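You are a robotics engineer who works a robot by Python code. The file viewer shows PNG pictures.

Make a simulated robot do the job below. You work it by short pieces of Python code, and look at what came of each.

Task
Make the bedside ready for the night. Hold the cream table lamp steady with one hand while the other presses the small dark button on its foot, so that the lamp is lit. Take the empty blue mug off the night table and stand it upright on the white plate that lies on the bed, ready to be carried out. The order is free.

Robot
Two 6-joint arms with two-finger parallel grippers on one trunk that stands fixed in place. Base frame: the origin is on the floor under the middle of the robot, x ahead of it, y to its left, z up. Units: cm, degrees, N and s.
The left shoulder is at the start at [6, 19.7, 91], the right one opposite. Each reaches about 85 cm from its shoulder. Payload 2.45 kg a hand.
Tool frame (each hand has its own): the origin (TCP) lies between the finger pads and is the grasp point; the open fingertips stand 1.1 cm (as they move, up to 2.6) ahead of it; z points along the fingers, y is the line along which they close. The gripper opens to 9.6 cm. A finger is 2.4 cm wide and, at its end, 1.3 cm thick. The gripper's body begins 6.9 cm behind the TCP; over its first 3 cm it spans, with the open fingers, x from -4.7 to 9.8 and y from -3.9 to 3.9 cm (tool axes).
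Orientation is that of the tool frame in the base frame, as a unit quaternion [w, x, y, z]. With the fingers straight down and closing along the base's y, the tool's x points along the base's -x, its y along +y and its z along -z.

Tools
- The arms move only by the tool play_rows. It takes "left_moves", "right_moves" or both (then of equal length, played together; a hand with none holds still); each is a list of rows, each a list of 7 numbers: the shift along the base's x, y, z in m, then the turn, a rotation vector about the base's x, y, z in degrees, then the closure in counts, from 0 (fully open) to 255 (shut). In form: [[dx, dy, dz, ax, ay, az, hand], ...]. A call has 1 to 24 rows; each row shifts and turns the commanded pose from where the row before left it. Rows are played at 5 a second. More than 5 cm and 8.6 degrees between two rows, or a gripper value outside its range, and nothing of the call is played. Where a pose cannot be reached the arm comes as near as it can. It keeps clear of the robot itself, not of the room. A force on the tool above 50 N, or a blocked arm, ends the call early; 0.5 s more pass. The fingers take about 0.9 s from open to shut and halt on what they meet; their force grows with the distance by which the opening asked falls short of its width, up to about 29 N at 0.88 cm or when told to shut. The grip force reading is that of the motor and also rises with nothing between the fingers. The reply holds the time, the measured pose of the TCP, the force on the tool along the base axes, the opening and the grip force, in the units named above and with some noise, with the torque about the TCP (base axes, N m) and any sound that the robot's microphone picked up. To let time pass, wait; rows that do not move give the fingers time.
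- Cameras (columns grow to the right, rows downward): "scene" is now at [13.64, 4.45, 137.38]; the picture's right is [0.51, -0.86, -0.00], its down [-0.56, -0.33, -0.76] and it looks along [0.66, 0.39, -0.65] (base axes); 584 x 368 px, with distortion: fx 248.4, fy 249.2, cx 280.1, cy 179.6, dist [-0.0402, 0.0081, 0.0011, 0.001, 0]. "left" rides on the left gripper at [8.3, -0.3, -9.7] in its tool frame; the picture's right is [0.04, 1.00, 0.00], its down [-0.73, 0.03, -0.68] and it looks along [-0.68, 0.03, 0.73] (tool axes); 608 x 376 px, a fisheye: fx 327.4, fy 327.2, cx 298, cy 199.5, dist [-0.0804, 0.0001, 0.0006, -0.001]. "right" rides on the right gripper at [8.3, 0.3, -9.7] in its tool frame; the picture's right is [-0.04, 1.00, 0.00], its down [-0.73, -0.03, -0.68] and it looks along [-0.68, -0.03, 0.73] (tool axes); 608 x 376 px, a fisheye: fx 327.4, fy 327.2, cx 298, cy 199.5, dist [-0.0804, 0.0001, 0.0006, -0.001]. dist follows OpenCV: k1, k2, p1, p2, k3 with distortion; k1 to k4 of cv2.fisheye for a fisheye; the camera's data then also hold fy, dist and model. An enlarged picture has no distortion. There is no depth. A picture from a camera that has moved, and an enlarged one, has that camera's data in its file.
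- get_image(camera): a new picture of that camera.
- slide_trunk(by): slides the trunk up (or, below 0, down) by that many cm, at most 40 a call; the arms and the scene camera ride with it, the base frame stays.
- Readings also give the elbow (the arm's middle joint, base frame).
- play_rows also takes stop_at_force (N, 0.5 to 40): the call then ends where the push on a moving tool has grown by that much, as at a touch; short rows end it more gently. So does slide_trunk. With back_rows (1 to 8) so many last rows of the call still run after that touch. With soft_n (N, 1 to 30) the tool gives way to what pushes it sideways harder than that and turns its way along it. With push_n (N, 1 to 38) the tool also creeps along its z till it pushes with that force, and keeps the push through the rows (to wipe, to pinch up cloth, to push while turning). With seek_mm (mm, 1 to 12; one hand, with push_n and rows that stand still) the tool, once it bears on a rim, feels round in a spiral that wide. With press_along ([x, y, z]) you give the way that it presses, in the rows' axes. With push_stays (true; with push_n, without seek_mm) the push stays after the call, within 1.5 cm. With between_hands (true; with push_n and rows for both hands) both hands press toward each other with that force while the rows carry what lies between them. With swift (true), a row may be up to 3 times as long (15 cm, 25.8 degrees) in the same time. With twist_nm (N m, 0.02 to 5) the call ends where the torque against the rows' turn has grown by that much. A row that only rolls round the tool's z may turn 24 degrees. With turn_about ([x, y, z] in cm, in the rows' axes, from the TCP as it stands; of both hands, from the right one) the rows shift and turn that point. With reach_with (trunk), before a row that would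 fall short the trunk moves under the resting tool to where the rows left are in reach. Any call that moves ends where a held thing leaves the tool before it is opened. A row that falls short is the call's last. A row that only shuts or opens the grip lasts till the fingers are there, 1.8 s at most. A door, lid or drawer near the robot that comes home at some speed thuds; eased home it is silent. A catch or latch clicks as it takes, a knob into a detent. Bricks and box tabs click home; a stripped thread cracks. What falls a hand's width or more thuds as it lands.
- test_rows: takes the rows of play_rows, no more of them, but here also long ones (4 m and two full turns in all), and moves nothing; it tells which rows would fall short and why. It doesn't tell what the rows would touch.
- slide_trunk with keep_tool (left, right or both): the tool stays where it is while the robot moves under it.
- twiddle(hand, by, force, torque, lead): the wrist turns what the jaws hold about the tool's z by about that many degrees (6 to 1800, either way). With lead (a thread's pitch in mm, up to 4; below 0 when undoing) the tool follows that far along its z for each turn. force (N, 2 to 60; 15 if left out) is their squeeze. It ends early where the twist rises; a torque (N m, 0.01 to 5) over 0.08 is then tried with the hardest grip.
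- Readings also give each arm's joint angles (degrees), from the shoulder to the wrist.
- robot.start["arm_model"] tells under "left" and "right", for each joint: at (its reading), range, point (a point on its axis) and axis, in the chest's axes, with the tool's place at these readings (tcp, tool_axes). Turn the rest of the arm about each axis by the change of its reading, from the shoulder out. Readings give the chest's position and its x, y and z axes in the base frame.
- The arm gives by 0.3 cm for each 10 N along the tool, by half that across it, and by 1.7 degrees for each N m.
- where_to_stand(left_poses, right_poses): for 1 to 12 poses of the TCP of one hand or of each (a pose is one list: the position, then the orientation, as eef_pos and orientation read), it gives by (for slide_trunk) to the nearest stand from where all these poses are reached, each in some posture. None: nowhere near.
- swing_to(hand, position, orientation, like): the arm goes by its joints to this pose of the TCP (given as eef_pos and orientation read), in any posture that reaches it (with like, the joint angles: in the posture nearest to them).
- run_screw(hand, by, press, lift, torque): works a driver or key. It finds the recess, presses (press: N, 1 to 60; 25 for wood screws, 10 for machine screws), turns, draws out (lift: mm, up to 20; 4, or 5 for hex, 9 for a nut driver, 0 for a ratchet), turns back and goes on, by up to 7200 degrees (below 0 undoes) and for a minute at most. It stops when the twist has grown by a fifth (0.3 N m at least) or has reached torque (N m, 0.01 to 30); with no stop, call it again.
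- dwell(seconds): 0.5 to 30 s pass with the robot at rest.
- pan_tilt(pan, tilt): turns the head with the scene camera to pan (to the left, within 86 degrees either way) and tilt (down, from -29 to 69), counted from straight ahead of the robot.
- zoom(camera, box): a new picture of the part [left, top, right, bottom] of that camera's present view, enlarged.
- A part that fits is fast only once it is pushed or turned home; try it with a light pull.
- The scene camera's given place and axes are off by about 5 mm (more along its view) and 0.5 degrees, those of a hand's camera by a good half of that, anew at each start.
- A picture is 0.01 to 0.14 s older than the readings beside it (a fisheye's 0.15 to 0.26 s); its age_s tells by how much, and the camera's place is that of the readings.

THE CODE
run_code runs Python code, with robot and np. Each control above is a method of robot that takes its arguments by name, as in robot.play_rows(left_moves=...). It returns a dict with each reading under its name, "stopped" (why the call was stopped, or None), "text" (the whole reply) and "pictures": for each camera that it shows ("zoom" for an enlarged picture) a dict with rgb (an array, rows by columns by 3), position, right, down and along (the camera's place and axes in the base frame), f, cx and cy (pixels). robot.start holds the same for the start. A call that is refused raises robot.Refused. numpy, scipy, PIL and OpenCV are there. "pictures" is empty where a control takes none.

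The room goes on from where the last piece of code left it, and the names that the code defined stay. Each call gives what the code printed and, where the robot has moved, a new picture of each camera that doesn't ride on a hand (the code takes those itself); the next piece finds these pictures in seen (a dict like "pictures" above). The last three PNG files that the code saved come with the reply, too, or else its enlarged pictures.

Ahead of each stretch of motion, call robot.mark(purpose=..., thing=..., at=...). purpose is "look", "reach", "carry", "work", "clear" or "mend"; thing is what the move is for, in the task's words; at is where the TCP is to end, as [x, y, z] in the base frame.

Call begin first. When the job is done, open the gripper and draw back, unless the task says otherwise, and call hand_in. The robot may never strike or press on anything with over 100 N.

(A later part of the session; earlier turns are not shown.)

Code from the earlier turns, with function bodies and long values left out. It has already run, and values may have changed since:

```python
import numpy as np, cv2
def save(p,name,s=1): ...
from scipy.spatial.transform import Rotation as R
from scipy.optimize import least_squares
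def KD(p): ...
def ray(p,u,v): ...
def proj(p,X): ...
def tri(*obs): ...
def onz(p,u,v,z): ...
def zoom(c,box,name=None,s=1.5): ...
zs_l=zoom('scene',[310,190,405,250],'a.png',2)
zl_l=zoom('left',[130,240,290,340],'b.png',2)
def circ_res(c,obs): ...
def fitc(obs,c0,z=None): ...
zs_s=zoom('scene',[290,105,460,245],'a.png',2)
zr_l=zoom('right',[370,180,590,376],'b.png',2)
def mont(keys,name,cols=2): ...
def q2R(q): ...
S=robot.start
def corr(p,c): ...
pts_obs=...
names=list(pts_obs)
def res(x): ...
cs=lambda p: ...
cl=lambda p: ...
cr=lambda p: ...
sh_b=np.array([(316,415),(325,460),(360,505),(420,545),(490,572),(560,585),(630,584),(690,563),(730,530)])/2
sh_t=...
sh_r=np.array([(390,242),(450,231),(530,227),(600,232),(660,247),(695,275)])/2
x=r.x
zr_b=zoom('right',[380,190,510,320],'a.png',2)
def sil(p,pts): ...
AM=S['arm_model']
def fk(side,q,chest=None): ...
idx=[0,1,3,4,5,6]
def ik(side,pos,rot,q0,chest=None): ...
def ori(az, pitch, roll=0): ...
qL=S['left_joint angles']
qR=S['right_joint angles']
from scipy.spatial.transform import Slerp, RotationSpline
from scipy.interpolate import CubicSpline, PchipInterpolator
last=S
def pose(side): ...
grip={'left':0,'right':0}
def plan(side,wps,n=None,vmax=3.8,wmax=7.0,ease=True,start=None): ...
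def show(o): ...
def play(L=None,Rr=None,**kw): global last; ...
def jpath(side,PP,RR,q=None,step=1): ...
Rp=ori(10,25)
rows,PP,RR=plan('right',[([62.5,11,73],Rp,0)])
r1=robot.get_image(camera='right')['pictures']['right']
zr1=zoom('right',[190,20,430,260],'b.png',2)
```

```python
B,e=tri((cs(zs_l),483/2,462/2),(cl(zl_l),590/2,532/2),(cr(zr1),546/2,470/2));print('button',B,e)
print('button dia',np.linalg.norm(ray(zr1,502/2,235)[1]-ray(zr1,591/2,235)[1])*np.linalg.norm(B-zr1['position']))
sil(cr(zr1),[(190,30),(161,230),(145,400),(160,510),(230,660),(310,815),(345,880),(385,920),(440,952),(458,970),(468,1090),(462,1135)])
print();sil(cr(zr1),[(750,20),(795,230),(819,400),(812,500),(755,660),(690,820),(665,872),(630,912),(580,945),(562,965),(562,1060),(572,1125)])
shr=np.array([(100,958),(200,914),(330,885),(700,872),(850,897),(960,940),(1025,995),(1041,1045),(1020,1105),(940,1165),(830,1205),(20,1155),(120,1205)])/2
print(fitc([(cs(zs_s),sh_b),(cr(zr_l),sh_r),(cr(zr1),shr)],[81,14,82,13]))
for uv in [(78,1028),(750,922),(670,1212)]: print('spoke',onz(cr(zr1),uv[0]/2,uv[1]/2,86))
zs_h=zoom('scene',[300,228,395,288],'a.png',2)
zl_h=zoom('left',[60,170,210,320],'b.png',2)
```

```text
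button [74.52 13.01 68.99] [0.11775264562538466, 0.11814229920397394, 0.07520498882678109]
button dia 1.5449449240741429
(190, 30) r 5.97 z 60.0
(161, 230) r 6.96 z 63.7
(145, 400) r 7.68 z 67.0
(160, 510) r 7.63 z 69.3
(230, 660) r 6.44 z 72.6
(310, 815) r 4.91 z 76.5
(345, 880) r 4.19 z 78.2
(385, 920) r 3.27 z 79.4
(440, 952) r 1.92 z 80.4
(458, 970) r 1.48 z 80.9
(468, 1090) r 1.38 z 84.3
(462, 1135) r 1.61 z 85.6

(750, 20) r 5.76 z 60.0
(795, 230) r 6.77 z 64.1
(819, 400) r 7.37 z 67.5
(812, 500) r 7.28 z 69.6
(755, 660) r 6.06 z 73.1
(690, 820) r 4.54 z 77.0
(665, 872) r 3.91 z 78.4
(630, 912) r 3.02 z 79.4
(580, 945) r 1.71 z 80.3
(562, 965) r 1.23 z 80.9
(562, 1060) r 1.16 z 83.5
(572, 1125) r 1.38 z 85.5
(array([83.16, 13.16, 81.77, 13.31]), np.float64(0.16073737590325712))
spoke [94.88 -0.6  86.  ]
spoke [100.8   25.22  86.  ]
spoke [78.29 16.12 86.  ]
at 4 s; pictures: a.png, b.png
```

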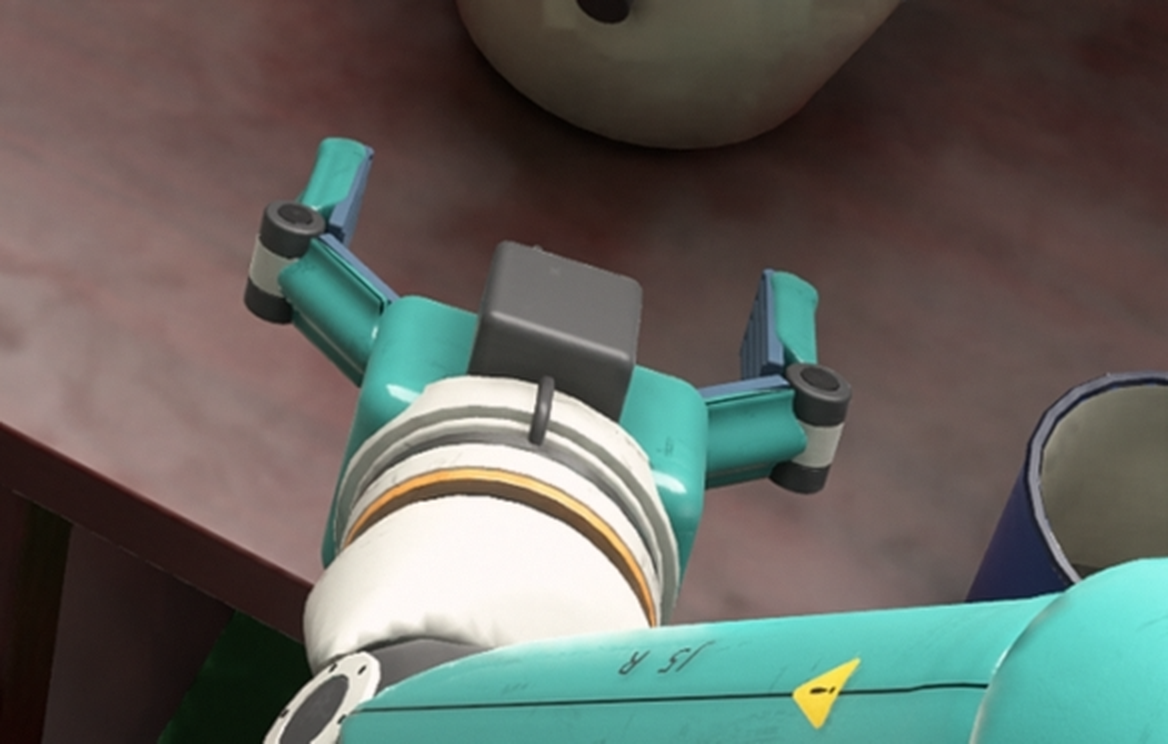

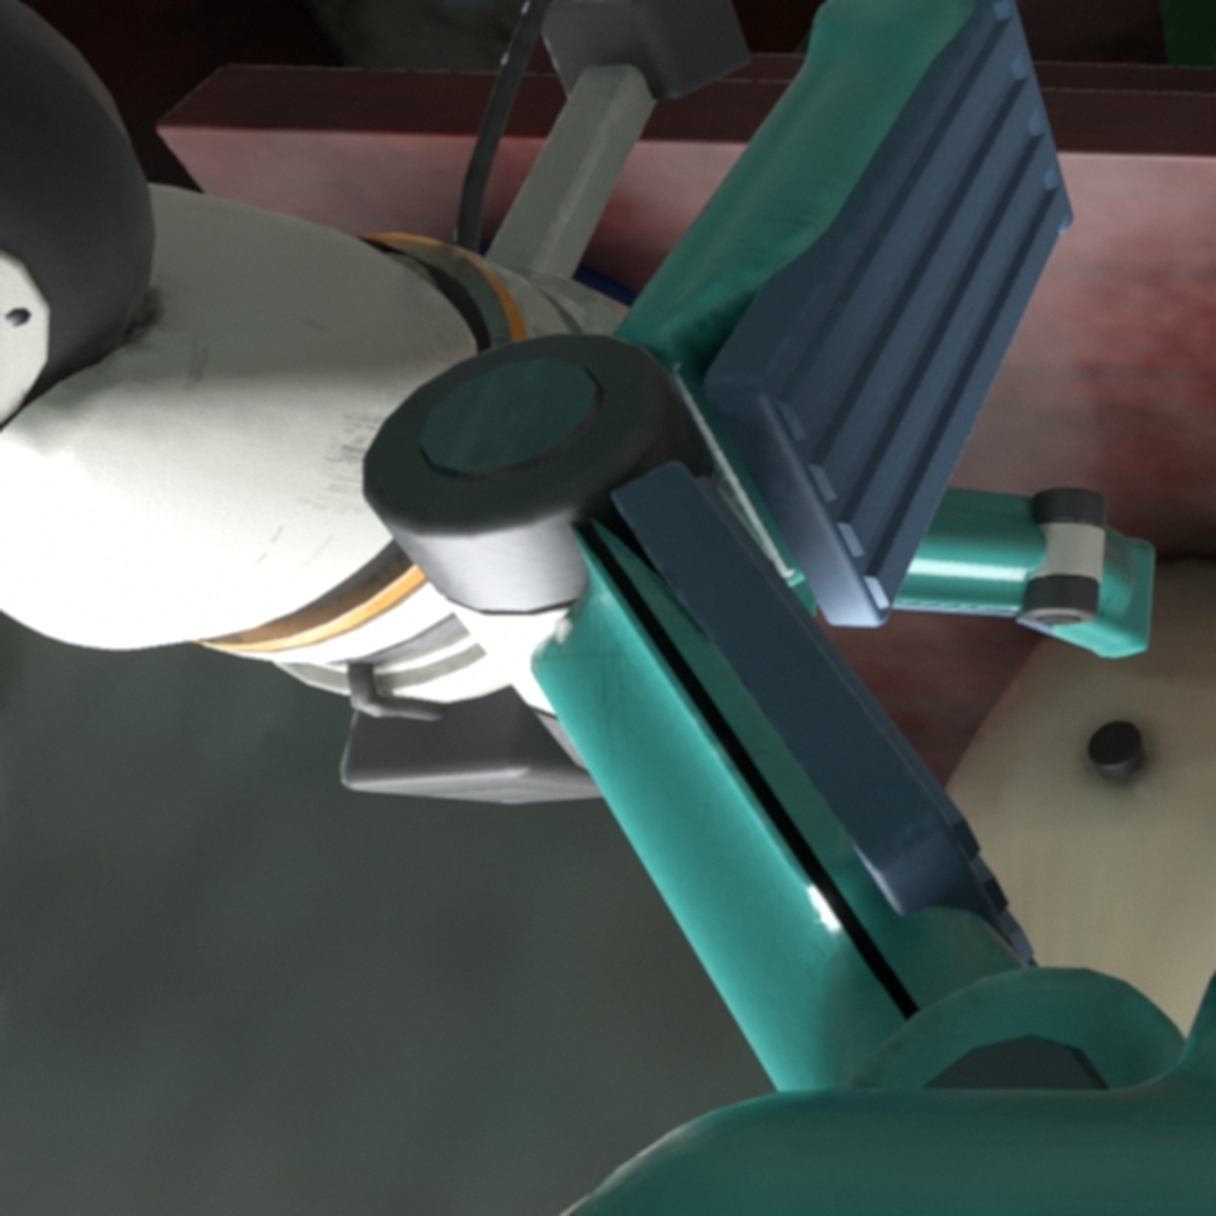

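```python
TR1=pose('right');TL1=pose('left')
pts_obs['B'].append(('r',zr1,546/2,470/2));pts_obs['BL'].append(('r',zr1,955/2,205/2))
stem_r=[(464,1030),(562,1030)]
def res2(x):
    o=list(res(x[:47]));C={'s':x[0:6],'l':x[6:12],'r':x[12:18]};h=x[18:21]
    for c,p,u,v,s in [('s',zs_h,294/2,214/2,1),('s',zs_h,820/2,378/2,-1),('l',zl_h,1061/2,616/2,1)]:
        X=TR1[0]+TR1[1].apply(h*[-1,s,1]);O,d=ray(corr(p,C[c]),u,v);o+=list(np.cross(X-O,d)/0.12)
    la=x[47:49]
    o+=list(circ_res([*la,*x[49:51]],[(corr(zs_s,C['s']),sh_b),(corr(zr_l,C['r']),sh_r),(corr(zr1,C['r']),shr)])/.25)
    o+=list(circ_res([*la,*x[51:53]],[(corr(zs_s,C['s']),sh_t)])/.25)
    for u,v in [(513,1030),(482,400)]:
        O,d=ray(corr(zr1,C['r']),u/2,v/2);d2=d[:2]/np.linalg.norm(d[:2]);w=la-O[:2];o.append((w[0]*d2[1]-w[1]*d2[0])/.08)
    return np.array(o)
r=least_squares(res2,np.r_[x[:47],83,13.1,82,13.2,102,10.2]);x=r.x;CC={'s':x[0:6],'l':x[6:12],'r':x[12:18]};print(r.cost,np.abs(r.fun).max(),CC);print('hinge',x[18:21],'mug',x[21:25],'plate',x[25:29],'lamp',x[47:])
sd=np.sqrt(np.diag(np.linalg.inv(r.jac.T@r.jac)));print(sd[47:])
for i,n in enumerate(names): print(n,x[29+3*i:32+3*i],sd[29+3*i:32+3*i])
LA=x[47:49].copy();B=x[38:41].copy();zt=x[31]
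sil(cr(zr1),[(190,30),(145,400),(160,510),(230,660),(310,815),(345,880),(385,920),(458,970),(750,20),(819,400),(812,500),(755,660),(690,820),(665,872),(630,912),(562,965)])
tl=lambda X,T:T[1].inv().apply(X-T[0])
for a,b in [((480,312),(520,775)),((634,360),(343,775)),((500,242),(610,795))]:
    X,e=tri((cs(zs_h),a[0]/2,a[1]/2),(cl(zl_h),b[0]/2,b[1]/2));print('box',tl(X,TR1),e)
def ontool(p,u,v,T,ax,val):
    O,d=ray(p,u,v);O=tl(O,T);d=T[1].inv().apply(d);return O+d*(val-O[ax])/d[ax]
for yy in (1.6,1.8,2.0):
    print(yy,[ontool(cs(zs_h),u/2,v/2,TR1,1,s*yy) for u,v,s in [(480,312,1),(634,360,-1),(500,242,1),(642,282,-1)]])
    print(yy,[ontool(cl(zl_h),u/2,v/2,TR1,1,s*yy) for u,v,s in [(520,775,1),(343,775,-1),(505,802,-1)]])
zl_c=zoom('left',[105,120,205,220],'a.png',2)
```

```text
17.171566056465423 2.173226506344973 {'s': array([-0.35, -0.21,  1.52,  0.62, -0.23, -0.59]), 'l': array([ 0.09,  0.12,  0.32, -0.28,  0.4 ,  0.14]), 'r': array([-0.02,  0.3 , -0.07,  0.22, -0.04, -0.22])}
hinge [ 1.39  6.14 -3.74] mug [67.02 -4.94 68.68  4.29] plate [47.97 59.14 53.88 11.15] lamp [ 83.08  13.01  81.98  13.19 102.05  10.26]
[0.14 0.07 0.11 0.12 0.14 0.08]
FL [59.21 32.5  59.85] [0.12 0.13 0.14]
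FR [ 59.19 -12.43  59.85] [0.11 0.12 0.15]
BL [101.28  32.59  59.85] [0.31 0.16 0.14]
B [74.65 13.02 69.22] [0.19 0.09 0.12]
st1 [43.8  48.56 50.45] [0.15 0.28 0.35]
st2 [54.96 48.64 50.32] [0.19 0.27 0.33]
(190, 30) r 5.87 z 60.2
(145, 400) r 7.60 z 67.3
(160, 510) r 7.55 z 69.6
(230, 660) r 6.36 z 73.0
(310, 815) r 4.83 z 76.8
(345, 880) r 4.10 z 78.6
(385, 920) r 3.18 z 79.7
(458, 970) r 1.38 z 81.3
(750, 20) r 5.94 z 60.3
(819, 400) r 7.55 z 67.8
(812, 500) r 7.45 z 69.9
(755, 660) r 6.23 z 73.4
(690, 820) r 4.68 z 77.4
(665, 872) r 4.05 z 78.7
(630, 912) r 3.15 z 79.8
(562, 965) r 1.35 z 81.3
box [ -4.74   1.56 -11.51] [0.08096502047056955, 0.08096502047057497]
box [ -4.55  -1.65 -11.23] [0.020346533989731807, 0.020346533989711934]
box [-5.02  1.4  -9.19] [0.10414361610551354, 0.10414361610552325]
1.6 [array([ -6.44,   1.6 , -14.72]), array([ -4.98,  -1.6 , -12.05]), array([ -8.79,   1.6 , -16.16]), array([-4.85, -1.6 , -8.48])]
1.6 [array([ -4.81,   1.6 , -11.47]), array([ -4.58,  -1.6 , -11.27]), array([-4.78, -1.6 , -8.  ])]
1.8 [array([-11.67,   1.8 , -24.17]), array([-3.51, -1.8 , -9.39]), array([-13.62,   1.8 , -25.36]), array([-3.37, -1.8 , -5.65])]
1.8 [array([ -4.84,   1.8 , -11.7 ]), array([ -4.55,  -1.8 , -11.07]), array([-4.76, -1.8 , -7.77])]
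2.0 [array([-16.9 ,   2.  , -33.62]), array([-2.04, -2.  , -6.72]), array([-18.45,   2.  , -34.57]), array([-1.89, -2.  , -2.82])]
2.0 [array([ -4.87,   2.  , -11.93]), array([ -4.52,  -2.  , -10.87]), array([-4.73, -2.  , -7.54])]
at 4 s; pictures: a.png
```

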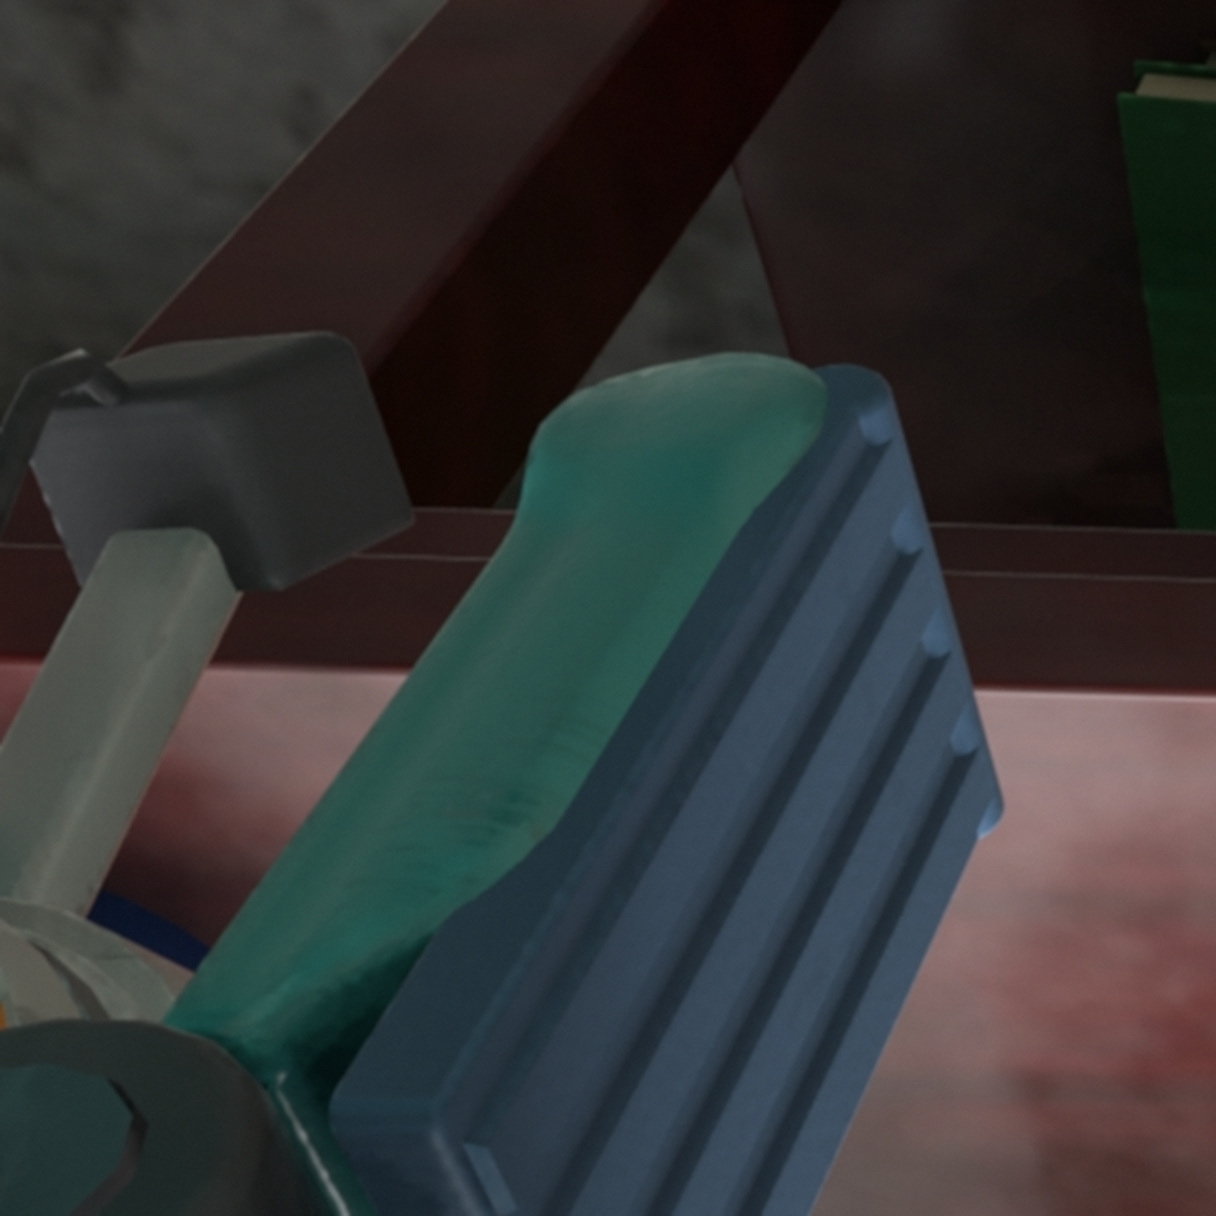

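```python
for yy in (1.5,1.8):
    print([ontool(cl(zl_c),u/2,v/2,TR1,1,yy) for u,v in [(345,335),(413,522),(280,590),(205,400),(80,352)]])
for yy in (-4.8,):
    print('pad',[ontool(cl(zl_c),u/2,v/2,TL1,1,yy) for u,v in [(885,378),(1003,820),(435,1110)]])
def boxpts(lo,hi,n=6):
    g=np.stack(np.meshgrid(*[np.linspace(a,b,n) for a,b in zip(lo,hi)]),-1).reshape(-1,3);return g
def cyl(r_,z0,z1,n=8):
    a=np.linspace(0,2*np.pi,20);return np.array([[r_*np.cos(t),r_*np.sin(t),z] for z in np.linspace(z0,z1,n) for t in a])
def hand_pts(side,w=9.6):
    s=-1 if side=='left' else 1
    adv=np.interp(w,[0,3,6,8,9,9.6],[1.5,1.5,1.15,.65,.28,0])
    d={}
    d['pads']=np.r_[boxpts([-1.2,w/2,-3+adv],[1.2,w/2+1.3,1.1+adv]),boxpts([-1.2,-w/2-1.3,-3+adv],[1.2,-w/2,1.1+adv])]
    d['hinge']=np.r_[boxpts([-1.6,w/2+.4,-4.6+adv],[1.6,w/2+2.2,-2.9+adv],3),boxpts([-1.6,-w/2-2.2,-4.6+adv],[1.6,-w/2-.4,-2.9+adv],3)]
    d['link']=np.array([[xx,sg*(1.3+t*(w/2-1.2)),-6.9+t*(3.4+adv)] for t in np.linspace(0,1,6) for xx in (-1.3,1.3) for sg in (-1,1)])
    d['palm']=boxpts([-2.3,-3.9,-12],[2.3,3.9,-6.9],7)
    d['box']=boxpts([-4.7,-1.6,-11.5],[-2,1.6,-8])
    d['wrist']=np.r_[cyl(3.9,-12,-18),cyl(4.8,-18,-26)]
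    Mc=np.array([[0,1,0],[-.73,0,-.68],[-.68,0,.73]])
    d['cam']=boxpts([-1.6,-1.6,-2.9],[1.6,1.6,0])@Mc+[8.3,.3*s,-9.7]
    d['stalk']=np.array([[3+t*6,yy,-13.5+t*2] for t in np.linspace(0,1,6) for yy in(-.7,.7)])
    return d
prof=np.array([(0,59.85),(5.8,59.85),(7.55,67.5),(7.5,69.8),(6.3,73.2),(4.75,77.1),(4.08,78.65),(3.16,79.75),(1.37,81.3),(1.37,90)])
def segd(P2,a,b):
    t=np.clip((P2-a)@(b-a)/((b-a)@(b-a)),0,1);return np.linalg.norm(P2-a-t[:,None]*(b-a),axis=1)
def d_body(X):
    P2=np.c_[np.linalg.norm(X[:,:2]-LA,axis=1),X[:,2]]
    d=np.min([segd(P2,prof[i],prof[i+1]) for i in range(1,len(prof)-1)],0)
    return np.where(P2[:,0]<np.interp(P2[:,1],prof[1:,1],prof[1:,0]),-d,d)
def d_shade(X):
    P2=np.c_[np.linalg.norm(X[:,:2]-LA,axis=1),X[:,2]];return segd(P2,np.array([13.2,81.9]),np.array([10.3,102]))
MUG=x[21:23].copy()
def d_mug(X):
    rr=np.linalg.norm(X[:,:2]-MUG,axis=1);return segd(np.c_[rr,X[:,2]],np.array([4.1,59.9]),np.array([4.25,68.7]))
def d_table(X):
    lo=np.array([59.2,-12.4,0]);hi=np.array([101,32.5,59.85]);return np.linalg.norm(np.maximum(0,np.maximum(lo-X,X-hi)),axis=1)
def clear(side,p,Rm,w=9.6,fs=(d_body,d_shade,d_table)):
    H=hand_pts(side,w);out={}
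    for f in fs:
        v=sorted((round(float(f(Rm.apply(P_)+p).min()),2),k) for k,P_ in H.items());out[f.__name__]=v[:3 if f in(d_body,d_mug) else 1]
    return out
def holdpose(az,pitch,back,z): return np.r_[LA-back*np.array([np.cos(np.radians(az)),np.sin(np.radians(az))]),z],ori(az,pitch)
for pitch in (-6,-10,-14):
  for back in (1.8,2.4,3.0):
    for z in (77.6,78.2):
        p,Rm=holdpose(-33,pitch,back,z)
        ws=[w for w in np.arange(9.6,5,-.1) if d_body(Rm.apply(hand_pts('left',w)['pads'])+p).min()<0]
        print(pitch,back,z,'w %.1f'%ws[0],clear('left',p,Rm))
```

```text
[array([ 10.43,   1.5 , -10.73]), array([ 8.99,  1.5 , -9.26]), array([  7.25,   1.5 , -10.92]), array([  8.61,   1.5 , -12.34]), array([  8.17,   1.5 , -13.87])]
[array([ 10.16,   1.8 , -11.08]), array([ 8.74,  1.8 , -9.63]), array([  7.02,   1.8 , -11.27]), array([  8.36,   1.8 , -12.67]), array([  7.93,   1.8 , -14.17])]
pad [array([ 1.15, -4.8 ,  0.86]), array([-1.29, -4.8 ,  0.82]), array([ 1.39, -4.8 , -3.59])]
-6 1.8 77.6 w 9.6 {'d_body': [(-0.13, 'pads'), (1.47, 'hinge'), (1.76, 'link')], 'd_shade': [(0.76, 'box')], 'd_table': [(5.25, 'cam')]}
-6 1.8 78.2 w 9.4 {'d_body': [(0.09, 'pads'), (1.69, 'hinge'), (1.83, 'cam')], 'd_shade': [(0.17, 'box')], 'd_table': [(5.85, 'cam')]}
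-6 2.4 77.6 w 9.6 {'d_body': [(-0.03, 'pads'), (1.85, 'hinge'), (2.17, 'link')], 'd_shade': [(0.7, 'box')], 'd_table': [(5.25, 'cam')]}
-6 2.4 78.2 w 9.2 {'d_body': [(0.19, 'pads'), (2.07, 'hinge'), (2.4, 'link')], 'd_shade': [(0.18, 'box')], 'd_table': [(5.85, 'cam')]}
-6 3.0 77.6 w 9.3 {'d_body': [(0.13, 'pads'), (2.25, 'hinge'), (2.61, 'link')], 'd_shade': [(0.66, 'box')], 'd_table': [(5.25, 'cam')]}
-6 3.0 78.2 w 8.9 {'d_body': [(0.35, 'pads'), (2.47, 'hinge'), (2.83, 'link')], 'd_shade': [(0.26, 'box')], 'd_table': [(5.85, 'cam')]}
-10 1.8 77.6 w 9.6 {'d_body': [(-0.11, 'pads'), (1.22, 'cam'), (1.32, 'hinge')], 'd_shade': [(1.52, 'box')], 'd_table': [(4.62, 'cam')]}
-10 1.8 78.2 w 9.3 {'d_body': [(0.11, 'pads'), (1.09, 'cam'), (1.54, 'hinge')], 'd_shade': [(0.95, 'box')], 'd_table': [(5.22, 'cam')]}
-10 2.4 77.6 w 9.6 {'d_body': [(-0.02, 'pads'), (1.69, 'hinge'), (1.81, 'cam')], 'd_shade': [(1.43, 'box')], 'd_table': [(4.62, 'cam')]}
-10 2.4 78.2 w 9.1 {'d_body': [(0.21, 'pads'), (1.69, 'cam'), (1.91, 'hinge')], 'd_shade': [(0.83, 'box')], 'd_table': [(5.22, 'cam')]}
-10 3.0 77.6 w 9.3 {'d_body': [(0.14, 'pads'), (2.09, 'hinge'), (2.39, 'cam')], 'd_shade': [(1.3, 'box')], 'd_table': [(4.62, 'cam')]}
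-10 3.0 78.2 w 8.9 {'d_body': [(0.36, 'pads'), (2.29, 'cam'), (2.31, 'hinge')], 'd_shade': [(0.7, 'box')], 'd_table': [(5.22, 'cam')]}
-14 1.8 77.6 w 9.6 {'d_body': [(-0.08, 'pads'), (0.57, 'cam'), (1.17, 'hinge')], 'd_shade': [(2.21, 'box')], 'd_table': [(4.05, 'cam')]}
-14 1.8 78.2 w 9.2 {'d_body': [(0.14, 'pads'), (0.43, 'cam'), (1.39, 'hinge')], 'd_shade': [(1.62, 'box')], 'd_table': [(4.65, 'cam')]}
-14 2.4 77.6 w 9.5 {'d_body': [(0.0, 'pads'), (1.15, 'cam'), (1.53, 'hinge')], 'd_shade': [(2.06, 'box')], 'd_table': [(4.05, 'cam')]}
-14 2.4 78.2 w 9.1 {'d_body': [(0.23, 'pads'), (1.02, 'cam'), (1.75, 'hinge')], 'd_shade': [(1.48, 'box')], 'd_table': [(4.65, 'cam')]}
-14 3.0 77.6 w 9.3 {'d_body': [(0.15, 'pads'), (1.74, 'cam'), (1.92, 'hinge')], 'd_shade': [(1.92, 'box')], 'd_table': [(4.05, 'cam')]}
-14 3.0 78.2 w 8.8 {'d_body': [(0.38, 'pads'), (1.6, 'cam'), (2.14, 'hinge')], 'd_shade': [(1.35, 'box')], 'd_table': [(4.65, 'cam')]}
at 4 s; pictures: none, as the robot has not moved
```

```python
from scipy.spatial import cKDTree
def allpts(side,p,Rm,w): return Rm.apply(np.concatenate(list(hand_pts(side,w).values())))+p
AZ=-35
pH,RH=holdpose(AZ,-14,2.3,78.35);pPre,_=holdpose(AZ,-14,12,77.3)
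print(pH,pPre)
for q0 in ([8,75,0,50,-60,-43,26],[8,75,0,50,120,43,-150]): print(ik('left',pH,RH,q0))
rowsL,PL,RL=plan('left',[([57,29.5,80],ori(-32,25),0),(pPre,RH,0)])
jpath('left',PL,RL)
Rp=ori(10,22)
pR1=np.array([67.5,12.3,69.8])
rowsR,PR,RR=plan('right',[(pR1,Rp,255)],n=len(rowsL))
for i,r_ in enumerate(rowsR): r_[6]=float(min(255,round(255*(i+1)/8)))
for i in range(len(PL)):
    w=9.6*(1-rowsR[max(i-3,0)][6]/255)
    a=allpts('left',PL[i],RL[i],9.6);b=allpts('right',PR[i],RR[i],w)
    print(i,'hh %.1f'%cKDTree(a).query(b)[0].min(),'shade %.1f table %.1f'%(d_shade(a).min(),d_table(a).min()),'R table %.1f'%d_table(b).min())
print(robot.test_rows(left_moves=rowsL,right_moves=rowsR)['text'])
```

```text
[81.19 14.32 78.35] [73.25 19.89 77.3 ]
(array([ 12.39,  85.55,   0.  ,  39.81, -62.09, -59.57,  29.85]), np.float64(1.1791238630397856e-13))
(array([  12.39,   85.53,    0.  ,   39.84,  117.91,   59.58, -150.16]), np.float64(7.067120006854834e-14))
0 [39.18 27.63 85.21] [  3.   9. 119. -25.  54.  12.] 0.0 [ 14.  31. 121.  39.  28. 107.]
1 [39.29 27.69 85.15] [  3.   8. 119. -25.  53.  11.] 0.0 [ 14.  31. 121.  39.  28. 107.]
2 [39.64 27.87 84.97] [  4.   8. 120. -25.  51.  10.] 0.0 [ 14.  32. 121.  39.  28. 107.]
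3 [40.27 28.13 84.68] [  6.   7. 121. -24.  46.   7.] 0.0 [ 13.  32. 122.  38.  29. 107.]
4 [41.25 28.45 84.27] [  8.   6. 123. -23.  40.   2.] 0.0 [ 13.  32. 122.  37.  30. 106.]
5 [42.56 28.76 83.79] [ 11.   6. 125. -20.  32.  -6.] 0.0 [ 13.  32. 121.  36.  31. 105.]
6 [44.01 29.01 83.3 ] [ 14.   6. 126. -12.  24. -18.] 0.0 [ 13.  33. 121.  36.  32. 104.]
7 [45.59 29.19 82.82] [ 17.   8. 127.   3.  17. -37.] 0.0 [ 14.  33. 121.  36.  33. 102.]
8 [47.29 29.32 82.34] [ 20.  10. 127.  32.  14. -71.] 0.0 [ 15.  34. 120.  36.  35. 100.]
9 [49.09 29.41 81.87] [  23.   13.  126.   66.   15. -109.] 0.0 [ 16.  35. 119.  36.  36.  98.]
10 [50.98 29.46 81.39] [  25.   17.  125.   85.   21. -133.] 0.0 [ 18.  36. 118.  36.  37.  96.]
11 [52.94 29.49 80.92] [  27.   21.  122.   94.   27. -146.] 0.0 [ 20.  37. 117.  37.  38.  94.]
12 [54.97 29.5  80.45] [  29.   26.  119.   98.   34. -153.] 0.0 [ 22.  38. 115.  39.  39.  92.]
13 [57.06 29.5  79.99] [  30.   31.  115.   99.   41. -158.] 0.0 [ 23.  39. 113.  40.  40.  89.]
14 [59.31 29.07 79.52] [  30.   36.  110.  103.   48. -162.] 0.0 [ 26.  39. 110.  42.  40.  86.]
15 [61.82 27.92 79.06] [  30.   43.  106.  106.   54. -165.] 0.0 [ 28.  39. 108.  44.  40.  84.]
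16 [64.54 26.25 78.61] [  28.   49.  100.  110.   60. -167.] 0.0 [ 30.  38. 105.  46.  38.  81.]
17 [67.42 24.21 78.16] [  25.   56.   92.  113.   66. -167.] 0.0 [ 33.  37. 101.  49.  37.  78.]
18 [69.93 22.34 77.78] [  23.   63.   85.  115.   69. -167.] 0.0 [35. 36. 98. 52. 35. 75.]
19 [71.76 20.97 77.51] [  21.   68.   78.  117.   71. -166.] 0.0 [36. 34. 96. 54. 33. 73.]
20 [72.87 20.16 77.35] [  20.   71.   73.  118.   73. -165.] 0.0 [37. 33. 94. 55. 33. 72.]
21 [73.25 19.89 77.3 ] [  20.   72.   71.  118.   73. -164.] 0.0 [37. 33. 94. 56. 32. 72.]
0 hh 9.4 shade 29.4 table 30.7 R table 11.4
1 hh 9.5 shade 29.4 table 30.6 R table 11.4
2 hh 9.6 shade 29.5 table 30.1 R table 11.3
3 hh 9.7 shade 29.5 table 29.4 R table 11.2
4 hh 9.9 shade 28.9 table 28.3 R table 10.9
5 hh 10.0 shade 27.9 table 27.1 R table 10.6
6 hh 10.1 shade 26.8 table 25.8 R table 10.2
7 hh 10.1 shade 25.6 table 24.6 R table 9.8
8 hh 10.1 shade 24.2 table 23.1 R table 9.4
9 hh 10.1 shade 22.8 table 21.7 R table 9.0
10 hh 10.2 shade 21.3 table 20.5 R table 8.6
11 hh 10.5 shade 19.7 table 19.6 R table 8.2
12 hh 10.2 shade 18.1 table 19.0 R table 7.8
13 hh 10.0 shade 16.5 table 18.6 R table 7.5
14 hh 9.3 shade 14.4 table 16.3 R table 7.1
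15 hh 7.9 shade 11.9 table 13.0 R table 6.7
16 hh 6.2 shade 9.0 table 9.2 R table 6.3
17 hh 5.2 shade 6.0 table 6.6 R table 5.9
18 hh 4.1 shade 3.8 table 5.3 R table 5.6
19 hh 4.0 shade 3.1 table 4.4 R table 5.4
20 hh 3.5 shade 3.1 table 3.9 R table 5.3
21 hh 3.4 shade 3.2 table 3.8 R table 5.2
every row is in reach
at 4 s; pictures: scene
```

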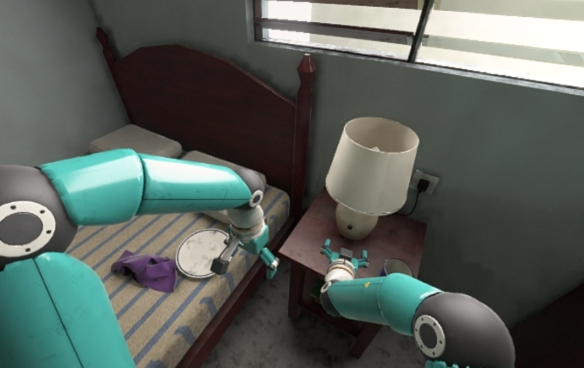

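```python
AZ=-34
pH,RH=holdpose(AZ,-14,2.3,78.35);pPre,_=holdpose(-36,-14,10.5,77.5);RPre=ori(-32,-14)
rowsL,PL,RL=plan('left',[([50,30.5,82],ori(-26,52),0),([62,28,79.5],ori(-27,12),0),(pPre,RPre,0)])
jpath('left',PL,RL)
Rp=ori(10,20)
pR1=np.array([67.5,12.3,69.2])
rowsR,PR,RR=plan('right',[(pR1,Rp,255)],n=len(rowsL))
jpath('right',PR,RR,step=7)
for i,r_ in enumerate(rowsR): r_[6]=float(min(255,round(255*(i+1)/8)))
for i in range(0,len(PL)):
    w=9.6*(1-rowsR[max(i-3,0)][6]/255)
    a=allpts('left',PL[i],RL[i],9.6);b=allpts('right',PR[i],RR[i],w)
    print(i,'hh %.1f'%cKDTree(a).query(b)[0].min(),'shade %.1f table %.1f'%(d_shade(a).min(),d_table(a).min()),'R table %.1f'%d_table(b).min())
a=allpts('left',pH,RH,9);b=allpts('right',np.array([72.6,12.6,69.1]),Rp,0);print('press hh',cKDTree(a).query(b)[0].min())
print(robot.test_rows(left_moves=rowsL,right_moves=rowsR)['text'])
```

```text
0 [39.18 27.63 85.21] [  3.   9. 119. -25.  54.  12.] 0.0 [ 14.  31. 121.  39.  28. 107.]
1 [39.33 27.72 85.16] [  3.   8. 119. -25.  54.  11.] 0.0 [ 14.  31. 121.  39.  28. 107.]
2 [39.78 28.   84.99] [  4.   8. 119. -25.  51.   9.] 0.0 [ 14.  32. 121.  39.  28. 107.]
3 [40.56 28.42 84.72] [  6.   8. 120. -25.  48.   6.] 0.0 [ 14.  32. 121.  39.  29. 107.]
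4 [41.68 28.95 84.35] [  8.   7. 121. -24.  42.   0.] 0.0 [ 14.  32. 121.  38.  30. 106.]
5 [43.13 29.48 83.89] [ 11.   8. 122. -21.  35.  -8.] 0.0 [ 14.  32. 121.  38.  31. 105.]
6 [44.66 29.91 83.43] [ 13.   8. 122. -16.  28. -18.] 0.0 [ 14.  33. 121.  37.  33. 104.]
7 [46.24 30.22 82.98] [ 16.   9. 123.  -6.  22. -33.] 0.0 [ 15.  33. 121.  37.  34. 103.]
8 [47.88 30.41 82.54] [ 19.  11. 122.  11.  18. -55.] 0.0 [ 15.  34. 120.  37.  35. 101.]
9 [49.57 30.5  82.11] [ 21.  14. 121.  36.  16. -84.] 0.0 [ 17.  35. 119.  38.  36. 100.]
10 [51.3  30.45 81.68] [  24.   16.  121.   64.   18. -115.] 0.0 [ 18.  35. 118.  38.  37.  98.]
11 [53.06 30.26 81.28] [  25.   20.  121.   87.   22. -139.] 0.0 [ 19.  36. 117.  38.  38.  96.]
12 [54.9  29.93 80.88] [  27.   23.  120.  100.   29. -153.] 0.0 [ 21.  37. 116.  38.  38.  93.]
13 [56.82 29.47 80.49] [  28.   28.  118.  108.   36. -162.] 0.0 [ 23.  38. 114.  39.  38.  91.]
14 [58.87 28.92 80.09] [  28.   33.  116.  113.   43. -167.] 0.0 [ 25.  38. 112.  40.  38.  88.]
15 [61.06 28.28 79.67] [  28.   38.  112.  116.   50. -171.] 0.0 [ 27.  38. 110.  42.  38.  85.]
16 [63.44 27.44 79.24] [  27.   44.  107.  117.   57. -172.] 0.0 [ 29.  38. 107.  44.  38.  83.]
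17 [66.08 25.89 78.8 ] [  26.   51.  100.  119.   62. -172.] 0.0 [ 31.  38. 104.  47.  37.  80.]
18 [68.91 23.82 78.35] [  23.   58.   92.  120.   66. -171.] 0.0 [ 34.  36. 101.  50.  35.  77.]
19 [71.33 21.87 77.98] [  21.   64.   84.  121.   69. -170.] 0.0 [35. 35. 98. 52. 33. 75.]
20 [73.12 20.39 77.72] [  20.   68.   77.  122.   70. -168.] 0.0 [37. 33. 96. 55. 32. 73.]
21 [74.21 19.48 77.55] [  19.   72.   72.  123.   71. -167.] 0.0 [37. 32. 94. 56. 31. 72.]
22 [74.58 19.18 77.5 ] [  18.   73.   70.  123.   71. -166.] 0.0 [37. 32. 94. 56. 31. 72.]
0 [62.35 11.01 73.05] [ -32.   68.   97. -143.   51.  148.] 0.0 [ 33.  -7. 106.  43.   8.  82.]
7 [63.75 11.36 72.  ] [ -31.   71.   93. -145.   51.  148.] 0.0 [ 34.  -7. 104.  44.   8.  81.]
14 [65.8  11.87 70.47] [ -29.   75.   87. -147.   51.  148.] 0.0 [ 35.  -6. 101.  46.   8.  79.]
21 [67.47 12.29 69.22] [ -28.   79.   81. -149.   51.  148.] 0.0 [36. -6. 99. 47.  9. 77.]
22 [67.5 12.3 69.2] [ -28.   79.   81. -149.   51.  148.] 0.0 [36. -6. 99. 47.  9. 77.]
0 hh 9.4 shade 29.4 table 30.7 R table 11.4
1 hh 9.5 shade 29.4 table 30.5 R table 11.4
2 hh 9.7 shade 29.3 table 30.1 R table 11.3
3 hh 10.0 shade 29.2 table 29.3 R table 11.2
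4 hh 10.3 shade 28.7 table 28.2 R table 10.9
5 hh 10.7 shade 27.8 table 26.9 R table 10.5
6 hh 11.0 shade 26.7 table 25.7 R table 10.1
7 hh 11.1 shade 25.6 table 24.6 R table 9.7
8 hh 11.2 shade 24.4 table 23.4 R table 9.2
9 hh 11.3 shade 23.1 table 22.2 R table 8.8
10 hh 11.3 shade 21.5 table 21.2 R table 8.4
11 hh 11.2 shade 19.8 table 20.3 R table 8.0
12 hh 10.7 shade 18.1 table 19.6 R table 7.6
13 hh 10.0 shade 16.2 table 19.1 R table 7.1
14 hh 9.2 shade 14.2 table 17.8 R table 6.7
15 hh 8.4 shade 12.1 table 14.8 R table 6.3
16 hh 7.6 shade 9.8 table 11.5 R table 5.9
17 hh 6.9 shade 7.1 table 8.3 R table 5.5
18 hh 5.3 shade 4.3 table 6.5 R table 5.1
19 hh 4.7 shade 2.7 table 5.3 R table 4.7
20 hh 4.4 shade 2.8 table 4.5 R table 4.5
21 hh 4.0 shade 3.1 table 4.1 R table 4.3
22 hh 3.9 shade 3.2 table 4.0 R table 4.3
press hh 1.976542731023438
every row is in reach
at 4 s; pictures: scene
```

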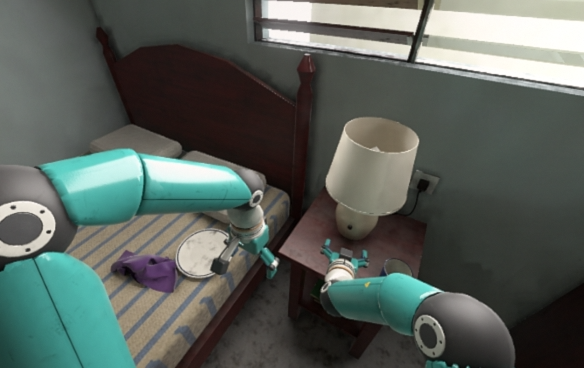

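```python
AZ=-38
pH,RH=holdpose(AZ,-14,2.3,78.35);pPre,RPre=holdpose(AZ,-14,10,77.5)
print(ik('left',pH,RH,[8,75,0,50,120,43,-150]))
rowsL,PL,RL=plan('left',[([59,29,80],ori(-38,27),0),(pPre,RPre,0)])
jpath('left',PL,RL)
Rp=ori(12,20)
pR1=np.array([67.5,12.2,69.2])
rowsR,PR,RR=plan('right',[(pR1,Rp,255)],n=len(rowsL))
jpath('right',PR,RR,step=7)
for i,r_ in enumerate(rowsR): r_[6]=float(min(255,round(255*(i+1)/8)))
for i in range(8,len(PL)):
    w=9.6*(1-rowsR[max(i-3,0)][6]/255)
    a=allpts('left',PL[i],RL[i],9.6);b=allpts('right',PR[i],RR[i],w)
    print(i,'hh %.1f'%cKDTree(a).query(b)[0].min(),'shade %.1f table %.1f'%(d_shade(a).min(),d_table(a).min()),'R table %.1f'%d_table(b).min())
a=allpts('left',pH,RH,9);b=allpts('right',np.array([72.6,12.5,69.1]),Rp,0);print('press hh',cKDTree(a).query(b)[0].min())
print(robot.test_rows(left_moves=rowsL+[[*((pH-pPre)/100),0,0,0,0]]*1+[[0,0,0,0,0,0,0]],right_moves=rowsR+[[0,0,0,0,0,0,255],[.052,.003,0,0,0,0,255]])['text'])
```

```text
(array([  13.12,   88.54,    0.  ,   32.14,  112.06,   59.76, -142.79]), np.float64(6.690683728876723e-14))
0 [39.18 27.63 85.21] [  3.   9. 119. -25.  54.  12.] 0.0 [ 14.  31. 121.  39.  28. 107.]
1 [39.32 27.67 85.15] [  3.   8. 119. -25.  54.  11.] 0.0 [ 14.  31. 121.  39.  28. 107.]
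2 [39.76 27.79 84.98] [  4.   8. 120. -25.  51.  10.] 0.0 [ 14.  31. 121.  39.  28. 107.]
3 [40.53 27.97 84.7 ] [  5.   8. 120. -24.  47.   6.] 0.0 [ 14.  32. 121.  38.  29. 107.]
4 [41.65 28.19 84.3 ] [  7.   7. 121. -22.  42.   1.] 0.0 [ 14.  32. 121.  38.  30. 106.]
5 [43.13 28.42 83.82] [ 10.   8. 122. -19.  35.  -7.] 0.0 [ 14.  32. 121.  38.  31. 105.]
6 [44.73 28.6  83.34] [ 13.   8. 123. -12.  28. -18.] 0.0 [ 14.  33. 121.  37.  32. 104.]
7 [46.42 28.74 82.87] [ 15.  10. 123.  -0.  22. -34.] 0.0 [ 15.  33. 121.  37.  33. 103.]
8 [48.19 28.84 82.4 ] [ 18.  12. 123.  19.  18. -58.] 0.0 [ 16.  34. 120.  38.  34. 101.]
9 [50.04 28.92 81.95] [ 21.  15. 121.  43.  18. -87.] 0.0 [ 17.  35. 119.  38.  36.  99.]
10 [51.96 28.96 81.5 ] [  23.   18.  119.   63.   21. -111.] 0.0 [ 19.  35. 118.  39.  37.  97.]
11 [53.94 28.99 81.05] [  25.   22.  117.   75.   26. -127.] 0.0 [ 20.  36. 117.  40.  38.  95.]
12 [55.97 29.   80.62] [  27.   27.  113.   81.   32. -137.] 0.0 [ 22.  37. 115.  41.  39.  93.]
13 [58.05 29.   80.19] [  28.   31.  108.   84.   38. -143.] 0.0 [ 24.  38. 113.  43.  41.  91.]
14 [60.19 28.88 79.77] [  29.   36.  104.   88.   44. -148.] 0.0 [ 26.  39. 111.  44.  41.  89.]
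15 [62.49 28.14 79.36] [  29.   42.  100.   94.   50. -153.] 0.0 [ 28.  39. 108.  46.  41.  86.]
16 [64.94 26.83 78.95] [  28.   47.   95.   99.   55. -157.] 0.0 [ 30.  38. 105.  48.  40.  83.]
17 [67.51 25.1  78.56] [  26.   54.   89.  104.   60. -159.] 0.0 [ 32.  38. 103.  50.  39.  80.]
18 [70.14 23.11 78.18] [  24.   60.   82.  108.   64. -160.] 0.0 [34. 36. 99. 53. 37. 77.]
19 [72.32 21.39 77.88] [  22.   66.   75.  111.   68. -159.] 0.0 [36. 34. 96. 55. 35. 75.]
20 [73.91 20.15 77.67] [  20.   71.   68.  113.   69. -158.] 0.0 [37. 33. 94. 57. 34. 73.]
21 [74.87 19.41 77.54] [  20.   74.   63.  114.   70. -157.] 0.0 [37. 32. 92. 58. 33. 72.]
22 [75.2  19.16 77.5 ] [  19.   75.   61.  114.   71. -157.] 0.0 [37. 32. 92. 58. 32. 72.]
0 [62.35 11.01 73.05] [ -32.   68.   97. -143.   51.  148.] 0.0 [ 33.  -7. 106.  43.   8.  82.]
7 [63.75 11.33 72.  ] [ -30.   71.   94. -146.   51.  149.] 0.0 [ 34.  -7. 104.  44.   8.  81.]
14 [65.8  11.81 70.47] [ -29.   75.   88. -149.   51.  149.] 0.0 [ 35.  -7. 101.  46.   8.  79.]
21 [67.47 12.19 69.22] [ -27.   79.   82. -152.   50.  149.] 0.0 [36. -6. 99. 47.  8. 77.]
22 [67.5 12.2 69.2] [ -27.   79.   82. -152.   50.  149.] 0.0 [36. -6. 99. 47.  8. 77.]
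8 hh 9.9 shade 23.4 table 22.6 R table 9.2
9 hh 10.1 shade 22.0 table 21.3 R table 8.8
10 hh 10.4 shade 20.4 table 20.2 R table 8.4
11 hh 10.3 shade 18.7 table 19.4 R table 7.9
12 hh 10.2 shade 16.9 table 19.0 R table 7.5
13 hh 10.2 shade 15.1 table 18.7 R table 7.1
14 hh 9.9 shade 13.4 table 17.1 R table 6.7
15 hh 8.8 shade 11.4 table 14.2 R table 6.2
16 hh 7.7 shade 9.0 table 10.9 R table 5.8
17 hh 7.1 shade 6.3 table 8.1 R table 5.4
18 hh 5.9 shade 3.8 table 6.5 R table 5.0
19 hh 5.6 shade 2.7 table 5.3 R table 4.7
20 hh 4.9 shade 3.0 table 4.5 R table 4.4
21 hh 4.5 shade 3.3 table 4.1 R table 4.3
22 hh 4.4 shade 3.5 table 4.0 R table 4.2
press hh 2.609354166915049
every row is in reach
at 4 s; pictures: scene
```

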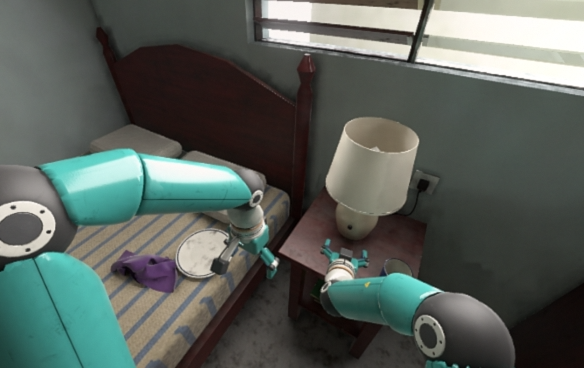

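```python
robot.mark(purpose='reach',thing='cream table lamp',at=[float(v) for v in pH])
play(L=rowsL,Rr=rowsR)
l2=robot.get_image(camera='left')['pictures']['left'];save(l2,'a.png',2)
zl2=zoom('left',[150,0,450,300],'b.png',2)
zr2=zoom('right',[150,40,480,370],'c.png',2)
```

```text
stopped None t 9.1
left [75.12, 19.18, 77.55] az -38.2 pitch -14.0 F [0.7, -0.5, -0.3] T [-0.01, 0.02, 0.01] w 9.6 g 0.1 [19.4, 74.9, 0.0, 62.0, 113.9, 70.9, -156.7]
right [67.6, 12.09, 69.15] az 11.9 pitch 20.3 F [0.6, 0.0, 0.4] T [0.01, -0.03, -0.02] w 0.0 g 23.9 [-27.1, 78.4, 0.0, 82.5, -151.8, 49.7, 149.0]
chest [0.06, 0.05, 90.81] {"left joints allow a turn about the tool's z of": [10.0, -330.0], "right joints allow a turn about the tool's z of": [20.0, -320.0]}
at 9 s; pictures: scene, a.png, b.png, c.png
```

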